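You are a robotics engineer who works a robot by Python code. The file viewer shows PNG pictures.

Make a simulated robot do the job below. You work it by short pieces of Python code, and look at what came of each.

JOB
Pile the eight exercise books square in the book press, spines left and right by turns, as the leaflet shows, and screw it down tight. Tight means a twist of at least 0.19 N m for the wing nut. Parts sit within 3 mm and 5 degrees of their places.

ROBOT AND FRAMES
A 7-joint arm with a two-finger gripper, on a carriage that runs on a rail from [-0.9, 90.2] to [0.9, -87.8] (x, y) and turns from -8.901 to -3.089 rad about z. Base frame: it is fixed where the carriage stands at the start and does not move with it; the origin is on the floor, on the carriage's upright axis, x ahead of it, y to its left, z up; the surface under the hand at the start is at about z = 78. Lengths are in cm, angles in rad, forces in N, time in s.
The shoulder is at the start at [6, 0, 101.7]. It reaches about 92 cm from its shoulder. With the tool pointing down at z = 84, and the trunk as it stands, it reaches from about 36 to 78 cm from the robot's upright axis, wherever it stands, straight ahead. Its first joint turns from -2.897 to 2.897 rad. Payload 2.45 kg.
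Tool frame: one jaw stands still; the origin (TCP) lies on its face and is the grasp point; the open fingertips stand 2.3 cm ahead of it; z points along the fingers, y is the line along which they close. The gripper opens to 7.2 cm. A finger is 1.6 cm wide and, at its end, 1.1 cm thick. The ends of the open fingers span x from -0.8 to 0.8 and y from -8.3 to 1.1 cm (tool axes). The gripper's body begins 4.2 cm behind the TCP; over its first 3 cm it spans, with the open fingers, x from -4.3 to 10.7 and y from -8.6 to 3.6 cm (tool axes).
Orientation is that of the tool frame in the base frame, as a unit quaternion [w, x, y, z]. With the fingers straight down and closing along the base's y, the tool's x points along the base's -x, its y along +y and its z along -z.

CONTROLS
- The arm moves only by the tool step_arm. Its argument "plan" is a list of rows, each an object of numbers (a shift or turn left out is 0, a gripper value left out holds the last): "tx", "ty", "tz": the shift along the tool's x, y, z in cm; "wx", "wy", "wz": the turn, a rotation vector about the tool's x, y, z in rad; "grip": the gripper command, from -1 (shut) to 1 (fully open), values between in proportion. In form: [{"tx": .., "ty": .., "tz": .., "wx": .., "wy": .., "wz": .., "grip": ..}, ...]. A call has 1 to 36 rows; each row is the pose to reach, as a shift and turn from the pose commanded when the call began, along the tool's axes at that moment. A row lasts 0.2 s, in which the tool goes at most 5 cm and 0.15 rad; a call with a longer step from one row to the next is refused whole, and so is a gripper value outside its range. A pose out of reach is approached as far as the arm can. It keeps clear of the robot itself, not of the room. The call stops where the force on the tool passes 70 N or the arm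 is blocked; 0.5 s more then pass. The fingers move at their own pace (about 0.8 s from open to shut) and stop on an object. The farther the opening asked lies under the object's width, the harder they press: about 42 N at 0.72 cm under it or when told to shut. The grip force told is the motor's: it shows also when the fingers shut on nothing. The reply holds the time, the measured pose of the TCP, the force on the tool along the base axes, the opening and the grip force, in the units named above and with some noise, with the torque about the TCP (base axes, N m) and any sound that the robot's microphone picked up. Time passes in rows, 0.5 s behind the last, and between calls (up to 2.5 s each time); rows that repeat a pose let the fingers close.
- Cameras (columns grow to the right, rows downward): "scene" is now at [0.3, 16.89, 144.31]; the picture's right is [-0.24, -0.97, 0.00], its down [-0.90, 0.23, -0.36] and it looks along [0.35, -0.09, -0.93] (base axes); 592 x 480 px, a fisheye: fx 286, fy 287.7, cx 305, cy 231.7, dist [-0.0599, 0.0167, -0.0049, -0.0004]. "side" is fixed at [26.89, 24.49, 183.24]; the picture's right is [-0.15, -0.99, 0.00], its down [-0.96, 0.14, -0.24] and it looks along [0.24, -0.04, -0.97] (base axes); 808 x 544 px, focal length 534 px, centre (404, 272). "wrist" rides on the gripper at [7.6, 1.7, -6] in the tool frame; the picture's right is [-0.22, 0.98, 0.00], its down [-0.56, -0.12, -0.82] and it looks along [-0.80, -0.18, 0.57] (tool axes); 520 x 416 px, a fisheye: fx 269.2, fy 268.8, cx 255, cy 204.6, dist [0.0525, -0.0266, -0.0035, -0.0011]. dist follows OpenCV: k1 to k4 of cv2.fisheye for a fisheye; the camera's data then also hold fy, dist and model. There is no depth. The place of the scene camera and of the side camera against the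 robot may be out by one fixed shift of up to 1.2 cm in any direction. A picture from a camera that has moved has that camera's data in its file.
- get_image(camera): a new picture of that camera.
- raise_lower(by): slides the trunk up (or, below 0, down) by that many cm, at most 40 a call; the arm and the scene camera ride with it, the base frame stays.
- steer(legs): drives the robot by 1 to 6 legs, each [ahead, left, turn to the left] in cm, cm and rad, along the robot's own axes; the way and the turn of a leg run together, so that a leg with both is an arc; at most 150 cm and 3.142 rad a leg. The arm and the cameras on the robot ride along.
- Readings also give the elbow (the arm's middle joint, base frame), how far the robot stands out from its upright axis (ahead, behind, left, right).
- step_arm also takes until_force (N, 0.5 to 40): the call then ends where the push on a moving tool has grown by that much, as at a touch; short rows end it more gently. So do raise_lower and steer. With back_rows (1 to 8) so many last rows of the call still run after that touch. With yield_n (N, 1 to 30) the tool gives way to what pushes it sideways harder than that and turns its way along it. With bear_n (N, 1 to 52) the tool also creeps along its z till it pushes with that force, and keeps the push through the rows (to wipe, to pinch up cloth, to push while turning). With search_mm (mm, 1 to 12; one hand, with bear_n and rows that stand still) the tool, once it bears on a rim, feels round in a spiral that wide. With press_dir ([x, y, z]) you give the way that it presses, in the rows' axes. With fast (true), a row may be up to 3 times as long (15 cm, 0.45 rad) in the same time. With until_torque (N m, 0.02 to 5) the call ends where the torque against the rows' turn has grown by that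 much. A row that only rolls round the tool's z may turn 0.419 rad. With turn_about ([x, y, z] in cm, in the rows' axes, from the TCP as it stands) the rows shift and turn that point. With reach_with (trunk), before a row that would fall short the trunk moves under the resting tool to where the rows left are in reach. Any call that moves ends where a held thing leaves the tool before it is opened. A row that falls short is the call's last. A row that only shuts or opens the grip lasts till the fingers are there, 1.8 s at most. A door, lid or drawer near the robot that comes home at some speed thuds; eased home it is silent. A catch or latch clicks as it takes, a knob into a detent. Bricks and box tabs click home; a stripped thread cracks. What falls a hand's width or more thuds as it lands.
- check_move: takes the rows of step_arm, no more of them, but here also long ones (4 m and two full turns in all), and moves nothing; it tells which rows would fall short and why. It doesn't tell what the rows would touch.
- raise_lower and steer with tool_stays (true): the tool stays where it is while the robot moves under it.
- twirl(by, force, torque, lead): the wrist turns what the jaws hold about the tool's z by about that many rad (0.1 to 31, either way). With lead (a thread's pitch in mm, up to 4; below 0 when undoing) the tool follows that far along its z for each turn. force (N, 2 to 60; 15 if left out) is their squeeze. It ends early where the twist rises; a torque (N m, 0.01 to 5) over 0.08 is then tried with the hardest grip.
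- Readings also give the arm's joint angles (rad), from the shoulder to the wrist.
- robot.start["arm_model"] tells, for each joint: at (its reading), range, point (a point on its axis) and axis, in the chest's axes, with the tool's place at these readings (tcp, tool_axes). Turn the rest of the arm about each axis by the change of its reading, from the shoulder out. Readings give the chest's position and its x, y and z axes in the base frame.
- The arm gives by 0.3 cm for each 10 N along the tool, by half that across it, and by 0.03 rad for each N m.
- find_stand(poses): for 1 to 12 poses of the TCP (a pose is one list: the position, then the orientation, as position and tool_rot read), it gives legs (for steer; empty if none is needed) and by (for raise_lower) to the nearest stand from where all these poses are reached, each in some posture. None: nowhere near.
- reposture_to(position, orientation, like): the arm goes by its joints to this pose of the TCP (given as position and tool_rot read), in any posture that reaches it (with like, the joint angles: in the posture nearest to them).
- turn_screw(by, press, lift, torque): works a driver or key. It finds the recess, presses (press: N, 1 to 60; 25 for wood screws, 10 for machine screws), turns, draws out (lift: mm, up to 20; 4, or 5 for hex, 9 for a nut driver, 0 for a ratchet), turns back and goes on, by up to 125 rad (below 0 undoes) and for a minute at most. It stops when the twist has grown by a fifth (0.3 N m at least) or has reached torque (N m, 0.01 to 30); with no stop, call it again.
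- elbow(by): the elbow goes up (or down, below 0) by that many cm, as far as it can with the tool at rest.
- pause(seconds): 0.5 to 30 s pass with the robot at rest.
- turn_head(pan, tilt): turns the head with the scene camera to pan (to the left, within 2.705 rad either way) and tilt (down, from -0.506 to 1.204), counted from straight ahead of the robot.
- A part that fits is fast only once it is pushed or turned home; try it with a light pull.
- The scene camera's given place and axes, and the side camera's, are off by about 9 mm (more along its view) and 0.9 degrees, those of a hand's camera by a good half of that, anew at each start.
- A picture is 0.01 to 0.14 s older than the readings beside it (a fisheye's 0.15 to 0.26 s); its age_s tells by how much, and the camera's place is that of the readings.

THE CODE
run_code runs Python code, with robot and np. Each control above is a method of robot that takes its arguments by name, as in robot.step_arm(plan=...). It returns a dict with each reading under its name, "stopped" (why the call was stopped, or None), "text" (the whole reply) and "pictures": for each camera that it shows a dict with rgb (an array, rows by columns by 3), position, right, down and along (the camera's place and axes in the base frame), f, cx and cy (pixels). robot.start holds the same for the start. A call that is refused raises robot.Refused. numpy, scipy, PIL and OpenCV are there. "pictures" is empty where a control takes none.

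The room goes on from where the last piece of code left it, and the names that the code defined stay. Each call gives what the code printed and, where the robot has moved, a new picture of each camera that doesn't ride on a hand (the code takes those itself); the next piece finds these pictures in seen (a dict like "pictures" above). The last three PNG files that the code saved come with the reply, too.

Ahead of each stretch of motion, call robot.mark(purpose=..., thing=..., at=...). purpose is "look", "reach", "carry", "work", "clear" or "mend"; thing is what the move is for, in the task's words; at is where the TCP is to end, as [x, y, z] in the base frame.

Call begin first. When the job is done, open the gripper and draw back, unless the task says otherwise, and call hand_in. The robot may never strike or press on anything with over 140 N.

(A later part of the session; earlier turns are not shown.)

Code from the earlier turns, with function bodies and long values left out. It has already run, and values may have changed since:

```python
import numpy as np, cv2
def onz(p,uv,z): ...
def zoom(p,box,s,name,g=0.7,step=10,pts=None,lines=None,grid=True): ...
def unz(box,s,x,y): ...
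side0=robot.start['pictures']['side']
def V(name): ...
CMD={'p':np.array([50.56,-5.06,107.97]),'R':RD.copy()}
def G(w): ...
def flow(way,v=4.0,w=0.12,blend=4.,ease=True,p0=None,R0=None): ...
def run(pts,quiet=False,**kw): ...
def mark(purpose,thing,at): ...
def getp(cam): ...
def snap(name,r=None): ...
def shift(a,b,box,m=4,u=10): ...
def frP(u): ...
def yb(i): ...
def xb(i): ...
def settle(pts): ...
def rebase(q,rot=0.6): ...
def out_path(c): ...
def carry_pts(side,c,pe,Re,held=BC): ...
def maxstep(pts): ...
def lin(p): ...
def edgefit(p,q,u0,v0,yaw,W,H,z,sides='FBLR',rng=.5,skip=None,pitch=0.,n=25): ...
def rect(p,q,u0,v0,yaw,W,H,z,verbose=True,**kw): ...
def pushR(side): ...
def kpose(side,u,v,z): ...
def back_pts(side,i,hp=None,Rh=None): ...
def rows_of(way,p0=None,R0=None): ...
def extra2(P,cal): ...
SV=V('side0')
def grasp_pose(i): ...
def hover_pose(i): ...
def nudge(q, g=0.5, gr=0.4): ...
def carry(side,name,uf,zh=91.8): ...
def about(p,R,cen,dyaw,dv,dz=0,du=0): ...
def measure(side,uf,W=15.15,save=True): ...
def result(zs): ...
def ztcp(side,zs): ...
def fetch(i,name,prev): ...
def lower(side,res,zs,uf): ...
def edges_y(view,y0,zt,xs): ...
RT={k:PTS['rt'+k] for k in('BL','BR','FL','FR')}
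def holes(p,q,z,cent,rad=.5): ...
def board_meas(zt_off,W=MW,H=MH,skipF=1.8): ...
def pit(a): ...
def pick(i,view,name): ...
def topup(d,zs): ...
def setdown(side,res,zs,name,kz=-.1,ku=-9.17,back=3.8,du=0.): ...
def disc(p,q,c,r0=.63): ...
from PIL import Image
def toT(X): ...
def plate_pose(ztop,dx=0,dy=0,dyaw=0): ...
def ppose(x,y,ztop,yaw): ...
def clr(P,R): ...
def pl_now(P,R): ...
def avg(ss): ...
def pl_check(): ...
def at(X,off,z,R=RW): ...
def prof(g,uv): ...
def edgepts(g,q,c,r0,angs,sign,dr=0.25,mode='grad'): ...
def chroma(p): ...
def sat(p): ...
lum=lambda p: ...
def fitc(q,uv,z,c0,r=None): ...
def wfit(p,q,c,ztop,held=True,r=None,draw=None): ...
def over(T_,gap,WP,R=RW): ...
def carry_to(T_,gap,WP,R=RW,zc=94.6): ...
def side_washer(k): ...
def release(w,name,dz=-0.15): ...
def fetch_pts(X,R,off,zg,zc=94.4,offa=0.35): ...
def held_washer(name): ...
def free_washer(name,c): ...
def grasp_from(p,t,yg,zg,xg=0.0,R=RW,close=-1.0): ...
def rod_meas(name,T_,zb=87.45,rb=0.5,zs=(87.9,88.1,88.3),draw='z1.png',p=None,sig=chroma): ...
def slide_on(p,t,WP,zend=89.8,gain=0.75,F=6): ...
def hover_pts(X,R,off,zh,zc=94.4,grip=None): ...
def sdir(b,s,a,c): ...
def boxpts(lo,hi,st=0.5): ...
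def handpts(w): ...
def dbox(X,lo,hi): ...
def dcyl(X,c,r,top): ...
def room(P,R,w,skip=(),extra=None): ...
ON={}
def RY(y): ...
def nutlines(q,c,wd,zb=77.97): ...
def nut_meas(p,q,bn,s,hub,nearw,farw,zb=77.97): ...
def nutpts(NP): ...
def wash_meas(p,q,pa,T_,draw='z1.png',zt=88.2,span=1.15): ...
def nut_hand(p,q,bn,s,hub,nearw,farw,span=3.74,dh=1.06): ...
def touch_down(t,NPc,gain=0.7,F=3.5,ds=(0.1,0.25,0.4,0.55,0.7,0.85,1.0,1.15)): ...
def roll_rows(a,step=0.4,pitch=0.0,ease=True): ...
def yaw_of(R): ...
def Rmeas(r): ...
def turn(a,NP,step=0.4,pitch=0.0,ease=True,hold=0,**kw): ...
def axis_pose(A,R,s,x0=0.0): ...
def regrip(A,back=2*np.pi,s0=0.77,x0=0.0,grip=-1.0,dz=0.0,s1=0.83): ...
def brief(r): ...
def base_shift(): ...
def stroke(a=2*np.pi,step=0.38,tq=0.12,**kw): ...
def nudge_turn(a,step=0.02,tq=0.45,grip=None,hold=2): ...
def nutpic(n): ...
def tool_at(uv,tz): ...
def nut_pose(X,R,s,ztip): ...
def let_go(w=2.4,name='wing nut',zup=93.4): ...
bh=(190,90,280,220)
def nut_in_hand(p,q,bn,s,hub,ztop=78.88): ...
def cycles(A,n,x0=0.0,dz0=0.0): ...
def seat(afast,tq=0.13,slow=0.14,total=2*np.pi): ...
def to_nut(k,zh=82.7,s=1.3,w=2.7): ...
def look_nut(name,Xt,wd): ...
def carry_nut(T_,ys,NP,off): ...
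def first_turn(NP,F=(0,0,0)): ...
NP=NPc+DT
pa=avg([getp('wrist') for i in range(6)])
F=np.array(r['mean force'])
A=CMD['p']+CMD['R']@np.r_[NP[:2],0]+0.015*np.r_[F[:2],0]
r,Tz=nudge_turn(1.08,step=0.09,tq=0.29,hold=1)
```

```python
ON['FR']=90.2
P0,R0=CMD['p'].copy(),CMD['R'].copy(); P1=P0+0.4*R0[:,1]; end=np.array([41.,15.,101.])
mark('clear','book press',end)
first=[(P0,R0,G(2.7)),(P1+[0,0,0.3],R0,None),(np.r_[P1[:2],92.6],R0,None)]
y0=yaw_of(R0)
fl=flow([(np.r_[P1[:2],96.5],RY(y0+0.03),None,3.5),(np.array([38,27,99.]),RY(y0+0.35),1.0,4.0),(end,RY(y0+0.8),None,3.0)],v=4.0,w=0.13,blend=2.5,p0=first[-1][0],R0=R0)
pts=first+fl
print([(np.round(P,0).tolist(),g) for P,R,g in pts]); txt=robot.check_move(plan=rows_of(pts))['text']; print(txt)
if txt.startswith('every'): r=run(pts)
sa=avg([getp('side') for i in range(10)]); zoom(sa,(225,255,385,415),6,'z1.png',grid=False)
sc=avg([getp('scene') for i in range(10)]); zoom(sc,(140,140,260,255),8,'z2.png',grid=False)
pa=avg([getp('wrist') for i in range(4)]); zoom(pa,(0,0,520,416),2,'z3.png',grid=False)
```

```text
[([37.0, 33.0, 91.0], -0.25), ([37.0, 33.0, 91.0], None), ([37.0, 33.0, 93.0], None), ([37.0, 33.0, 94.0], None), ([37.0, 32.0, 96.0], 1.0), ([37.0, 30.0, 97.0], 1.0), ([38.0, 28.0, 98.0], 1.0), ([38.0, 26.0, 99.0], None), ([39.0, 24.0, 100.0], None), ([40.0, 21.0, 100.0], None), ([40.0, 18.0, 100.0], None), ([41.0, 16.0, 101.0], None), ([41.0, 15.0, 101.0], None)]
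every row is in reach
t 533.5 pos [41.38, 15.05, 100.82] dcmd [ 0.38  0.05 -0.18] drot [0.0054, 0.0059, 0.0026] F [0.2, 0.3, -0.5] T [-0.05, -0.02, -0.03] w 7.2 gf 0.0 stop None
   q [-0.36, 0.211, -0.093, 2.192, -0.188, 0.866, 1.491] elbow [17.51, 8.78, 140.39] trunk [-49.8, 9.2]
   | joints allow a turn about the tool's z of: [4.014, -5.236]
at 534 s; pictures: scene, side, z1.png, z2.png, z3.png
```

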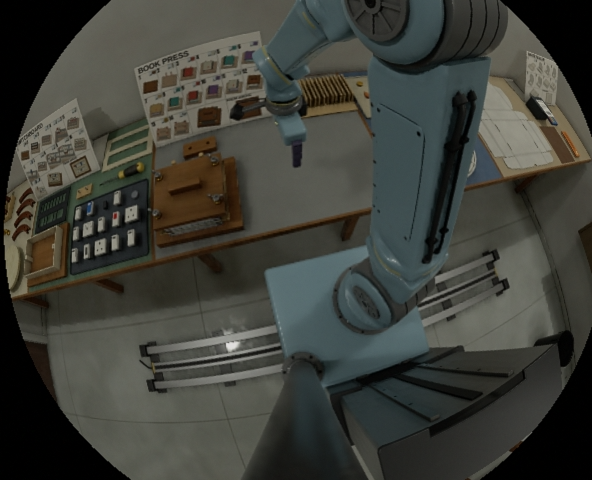

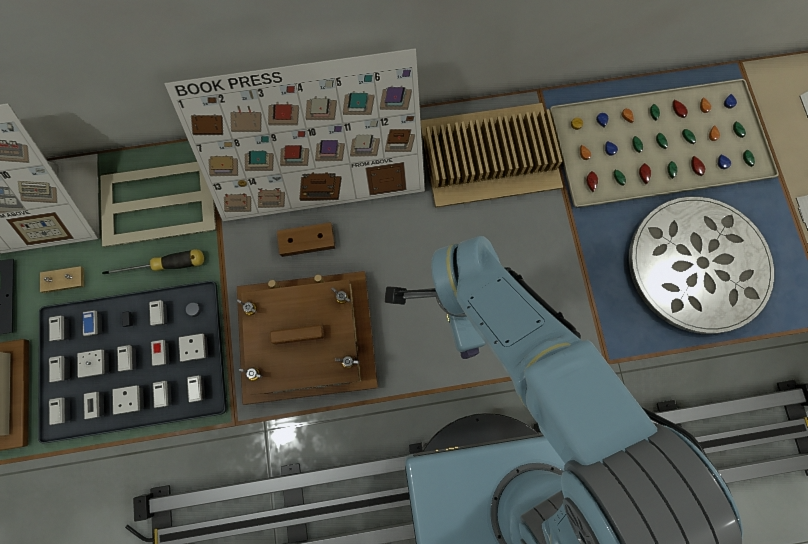

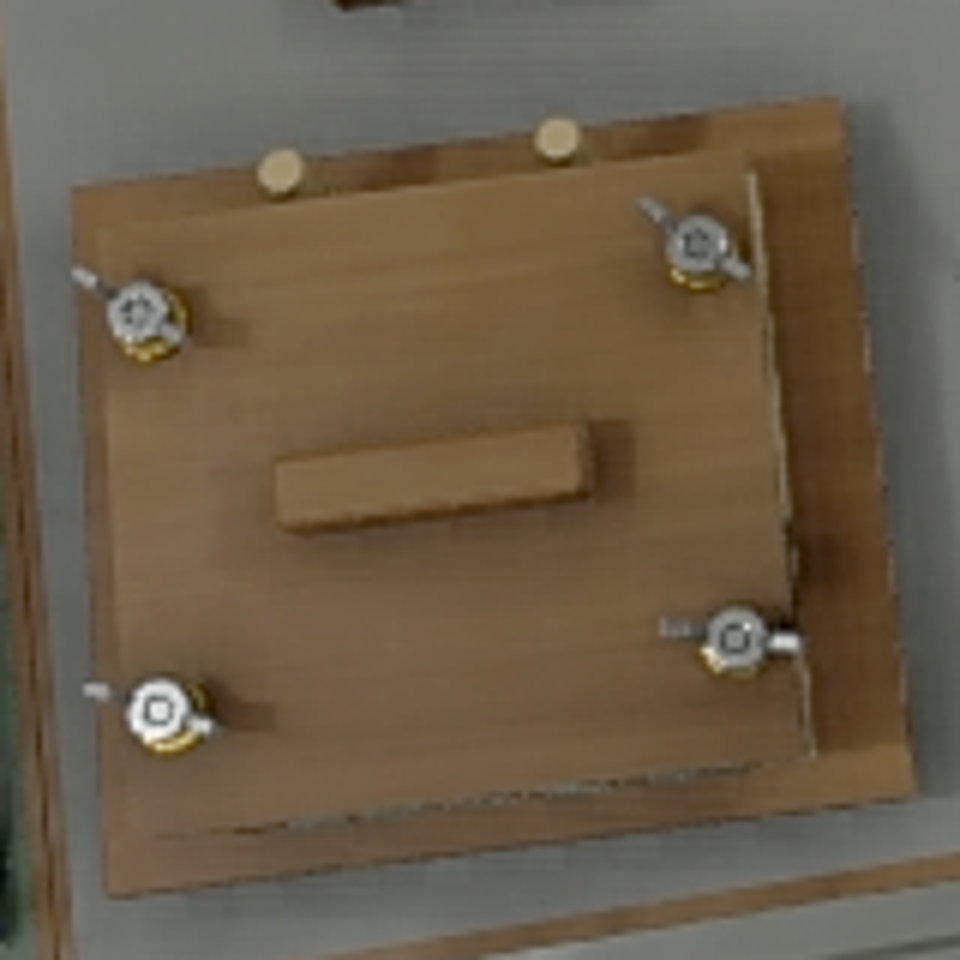

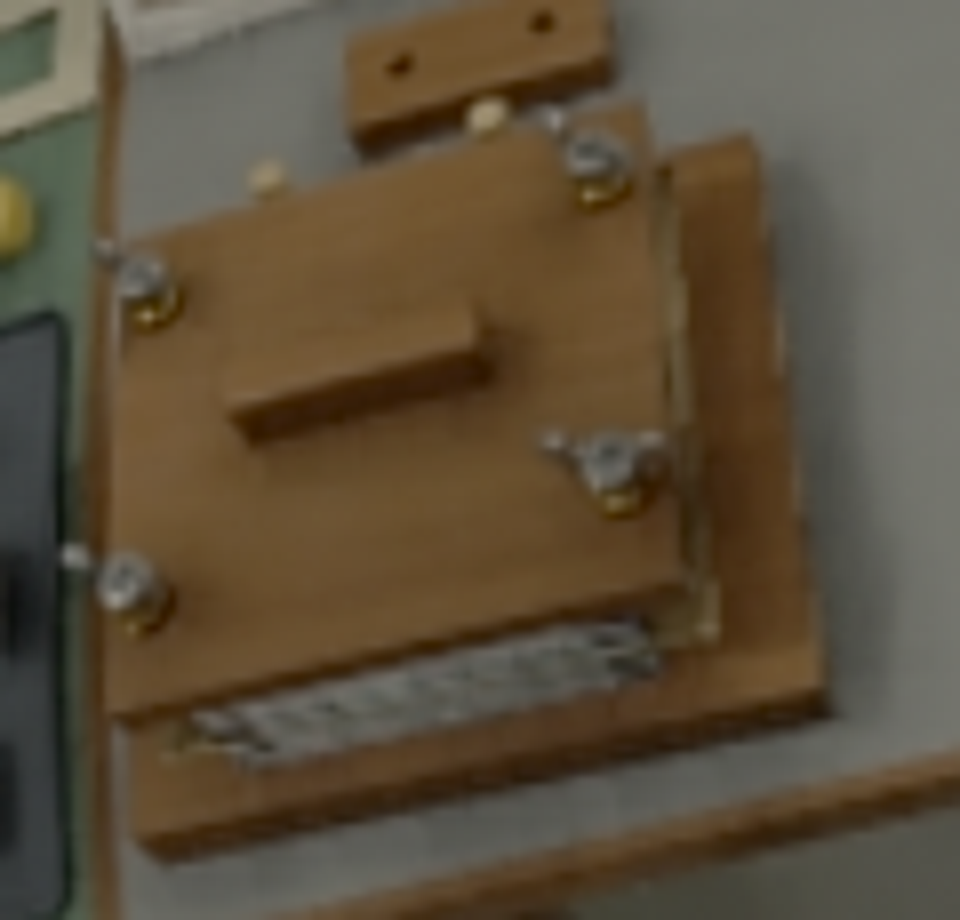

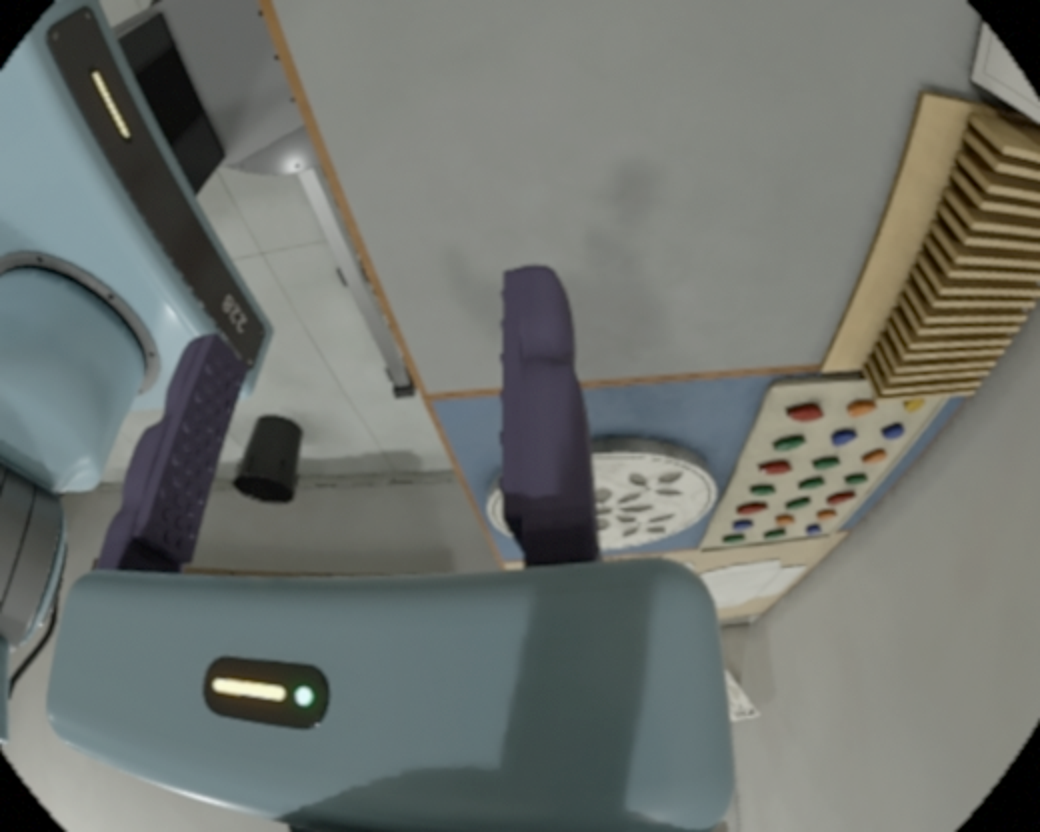

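```python
bz=(225,255,385,415)
for k,a,b,exp in (('BR',(640,200),(750,275),0.84),('BL',(73,270),(180,338),0.93),('FL',(84,688),(213,727),1.16),('FR',(658,628),(800,642),1.34)):
    A_=onz(SV,unz(bz,6,*a),90.1).ravel(); B_=onz(SV,unz(bz,6,*b),90.1).ravel(); print(k,'wing heading',round(np.arctan2(*(A_-B_)[[1,0]])%np.pi,2),'expected',exp,'mid-rod',np.round((A_+B_)[:2]/2-np.array(RT[k])[:2],2))
for s in (1,-1):
    X=frP([9.93,4.2*s,87.6]); c,r_=disc(sa,SV,X); print('peg top offset',np.round(c-X,2))
for nm,b in (('base FL',(236,392,262,408)),('base BR',(352,266,372,282)),('block',(272,218,338,256)),('rack',(430,180,470,210)),('leaflet',(170,60,300,120)),('tray',(45,290,220,430)),('driver',(100,245,210,280)),('gems',(560,90,760,190)),('disc',(640,205,770,320))):
    print(nm,shift(side0,sa,b))
d=np.abs(lum(sa)/lum(sa).mean()-lum(side0)/lum(side0).mean()); Image.fromarray(np.clip(d*500,0,255).astype(np.uint8)).save('z1.png')
```

```text
BR wing heading 0.82 expected 0.84 mid-rod [ 0.03 -0.03]
BL wing heading 0.87 expected 0.93 mid-rod [0.08 0.11]
FL wing heading 1.14 expected 1.16 mid-rod [-0.    0.07]
FR wing heading 1.32 expected 1.34 mid-rod [0.03 0.08]
peg top offset [0.03 0.01 0.  ]
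peg top offset [ 0.03 -0.01  0.  ]
base FL (0.651, array([-0.1, -0.2]))
base BR (0.795, array([-0.5, -0.3]))
block (0.66, array([-4. ,  0.5]))
rack (0.718, array([-0.5, -4. ]))
leaflet (0.998, array([0., 0.]))
tray (0.999, array([0., 0.]))
driver (0.998, array([0., 0.]))
gems (0.597, array([0., 0.]))
disc (0.285, array([0.2, 0.1]))
at 534 s; pictures: z1.png
```

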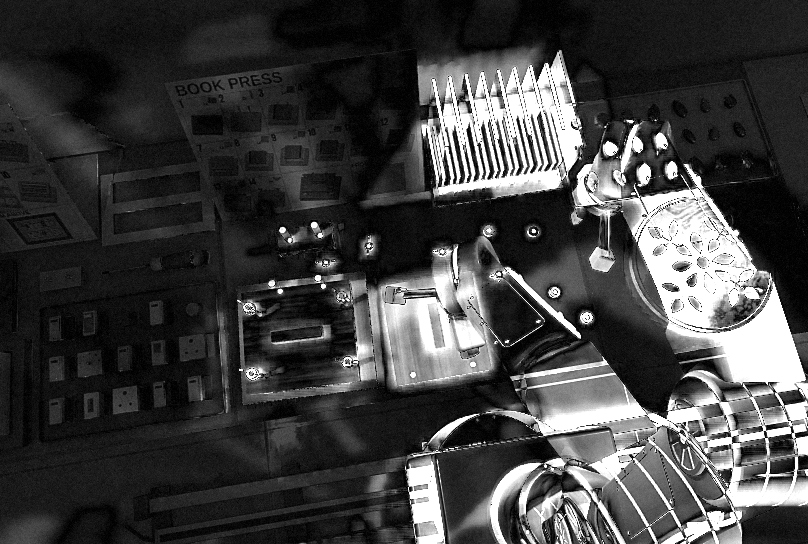

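```python
for nm,b in (('block FL',(274,246,288,260)),('block FR',(326,240,340,254)),('rack FL',(429,199,443,211)),('rack FR',(552,183,568,195))):
    print(nm,shift(side0,sa,b))
a=side0['rgb'][170:270,265:580]; b=sa['rgb'][170:270,265:580]
Image.fromarray(np.vstack([a,b])).resize((315*4,200*4),Image.BICUBIC).save('z1.png')
```

```text
block FL (0.958, array([ 0.4, -0.1]))
block FR (0.97, array([ 0.3, -0.1]))
rack FL (0.979, array([-0.1,  0.1]))
rack FR (0.679, array([0. , 0.1]))
at 534 s; pictures: z1.png
```

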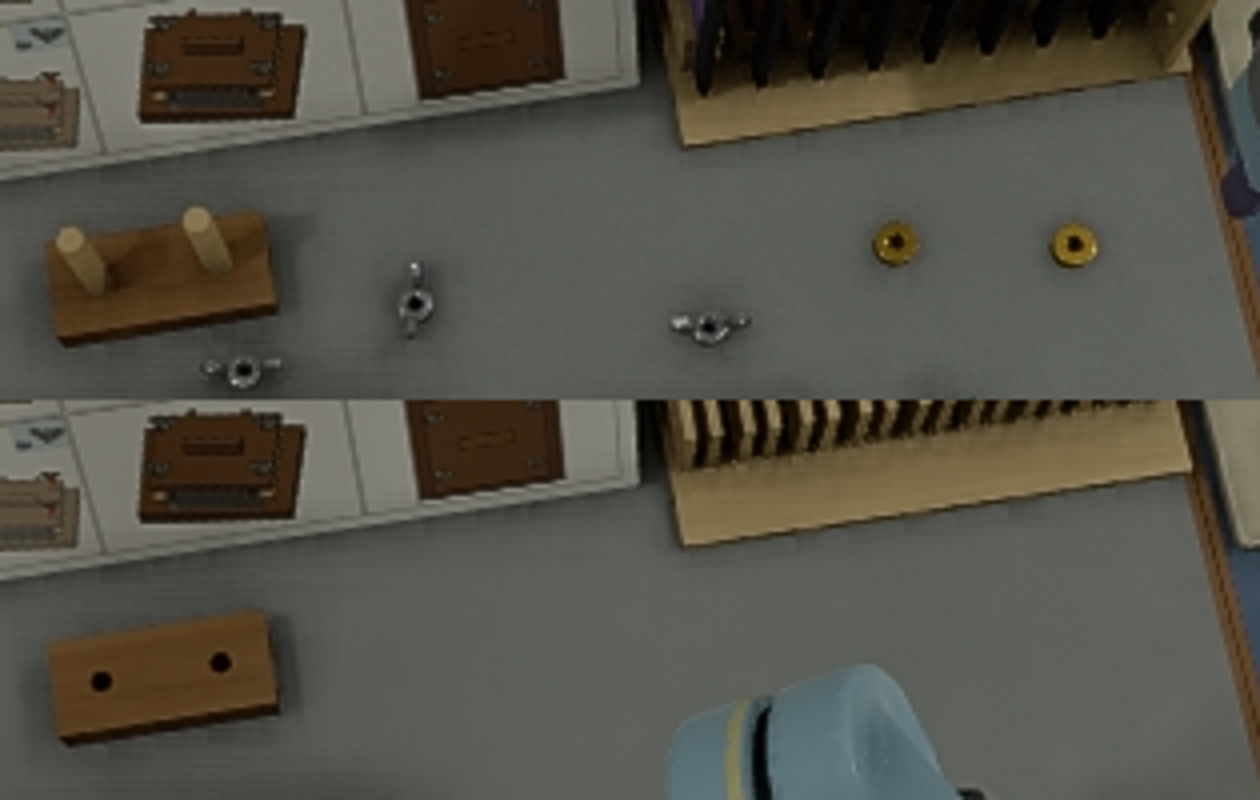

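Request:
hand_in()

```text
Handed in.
```

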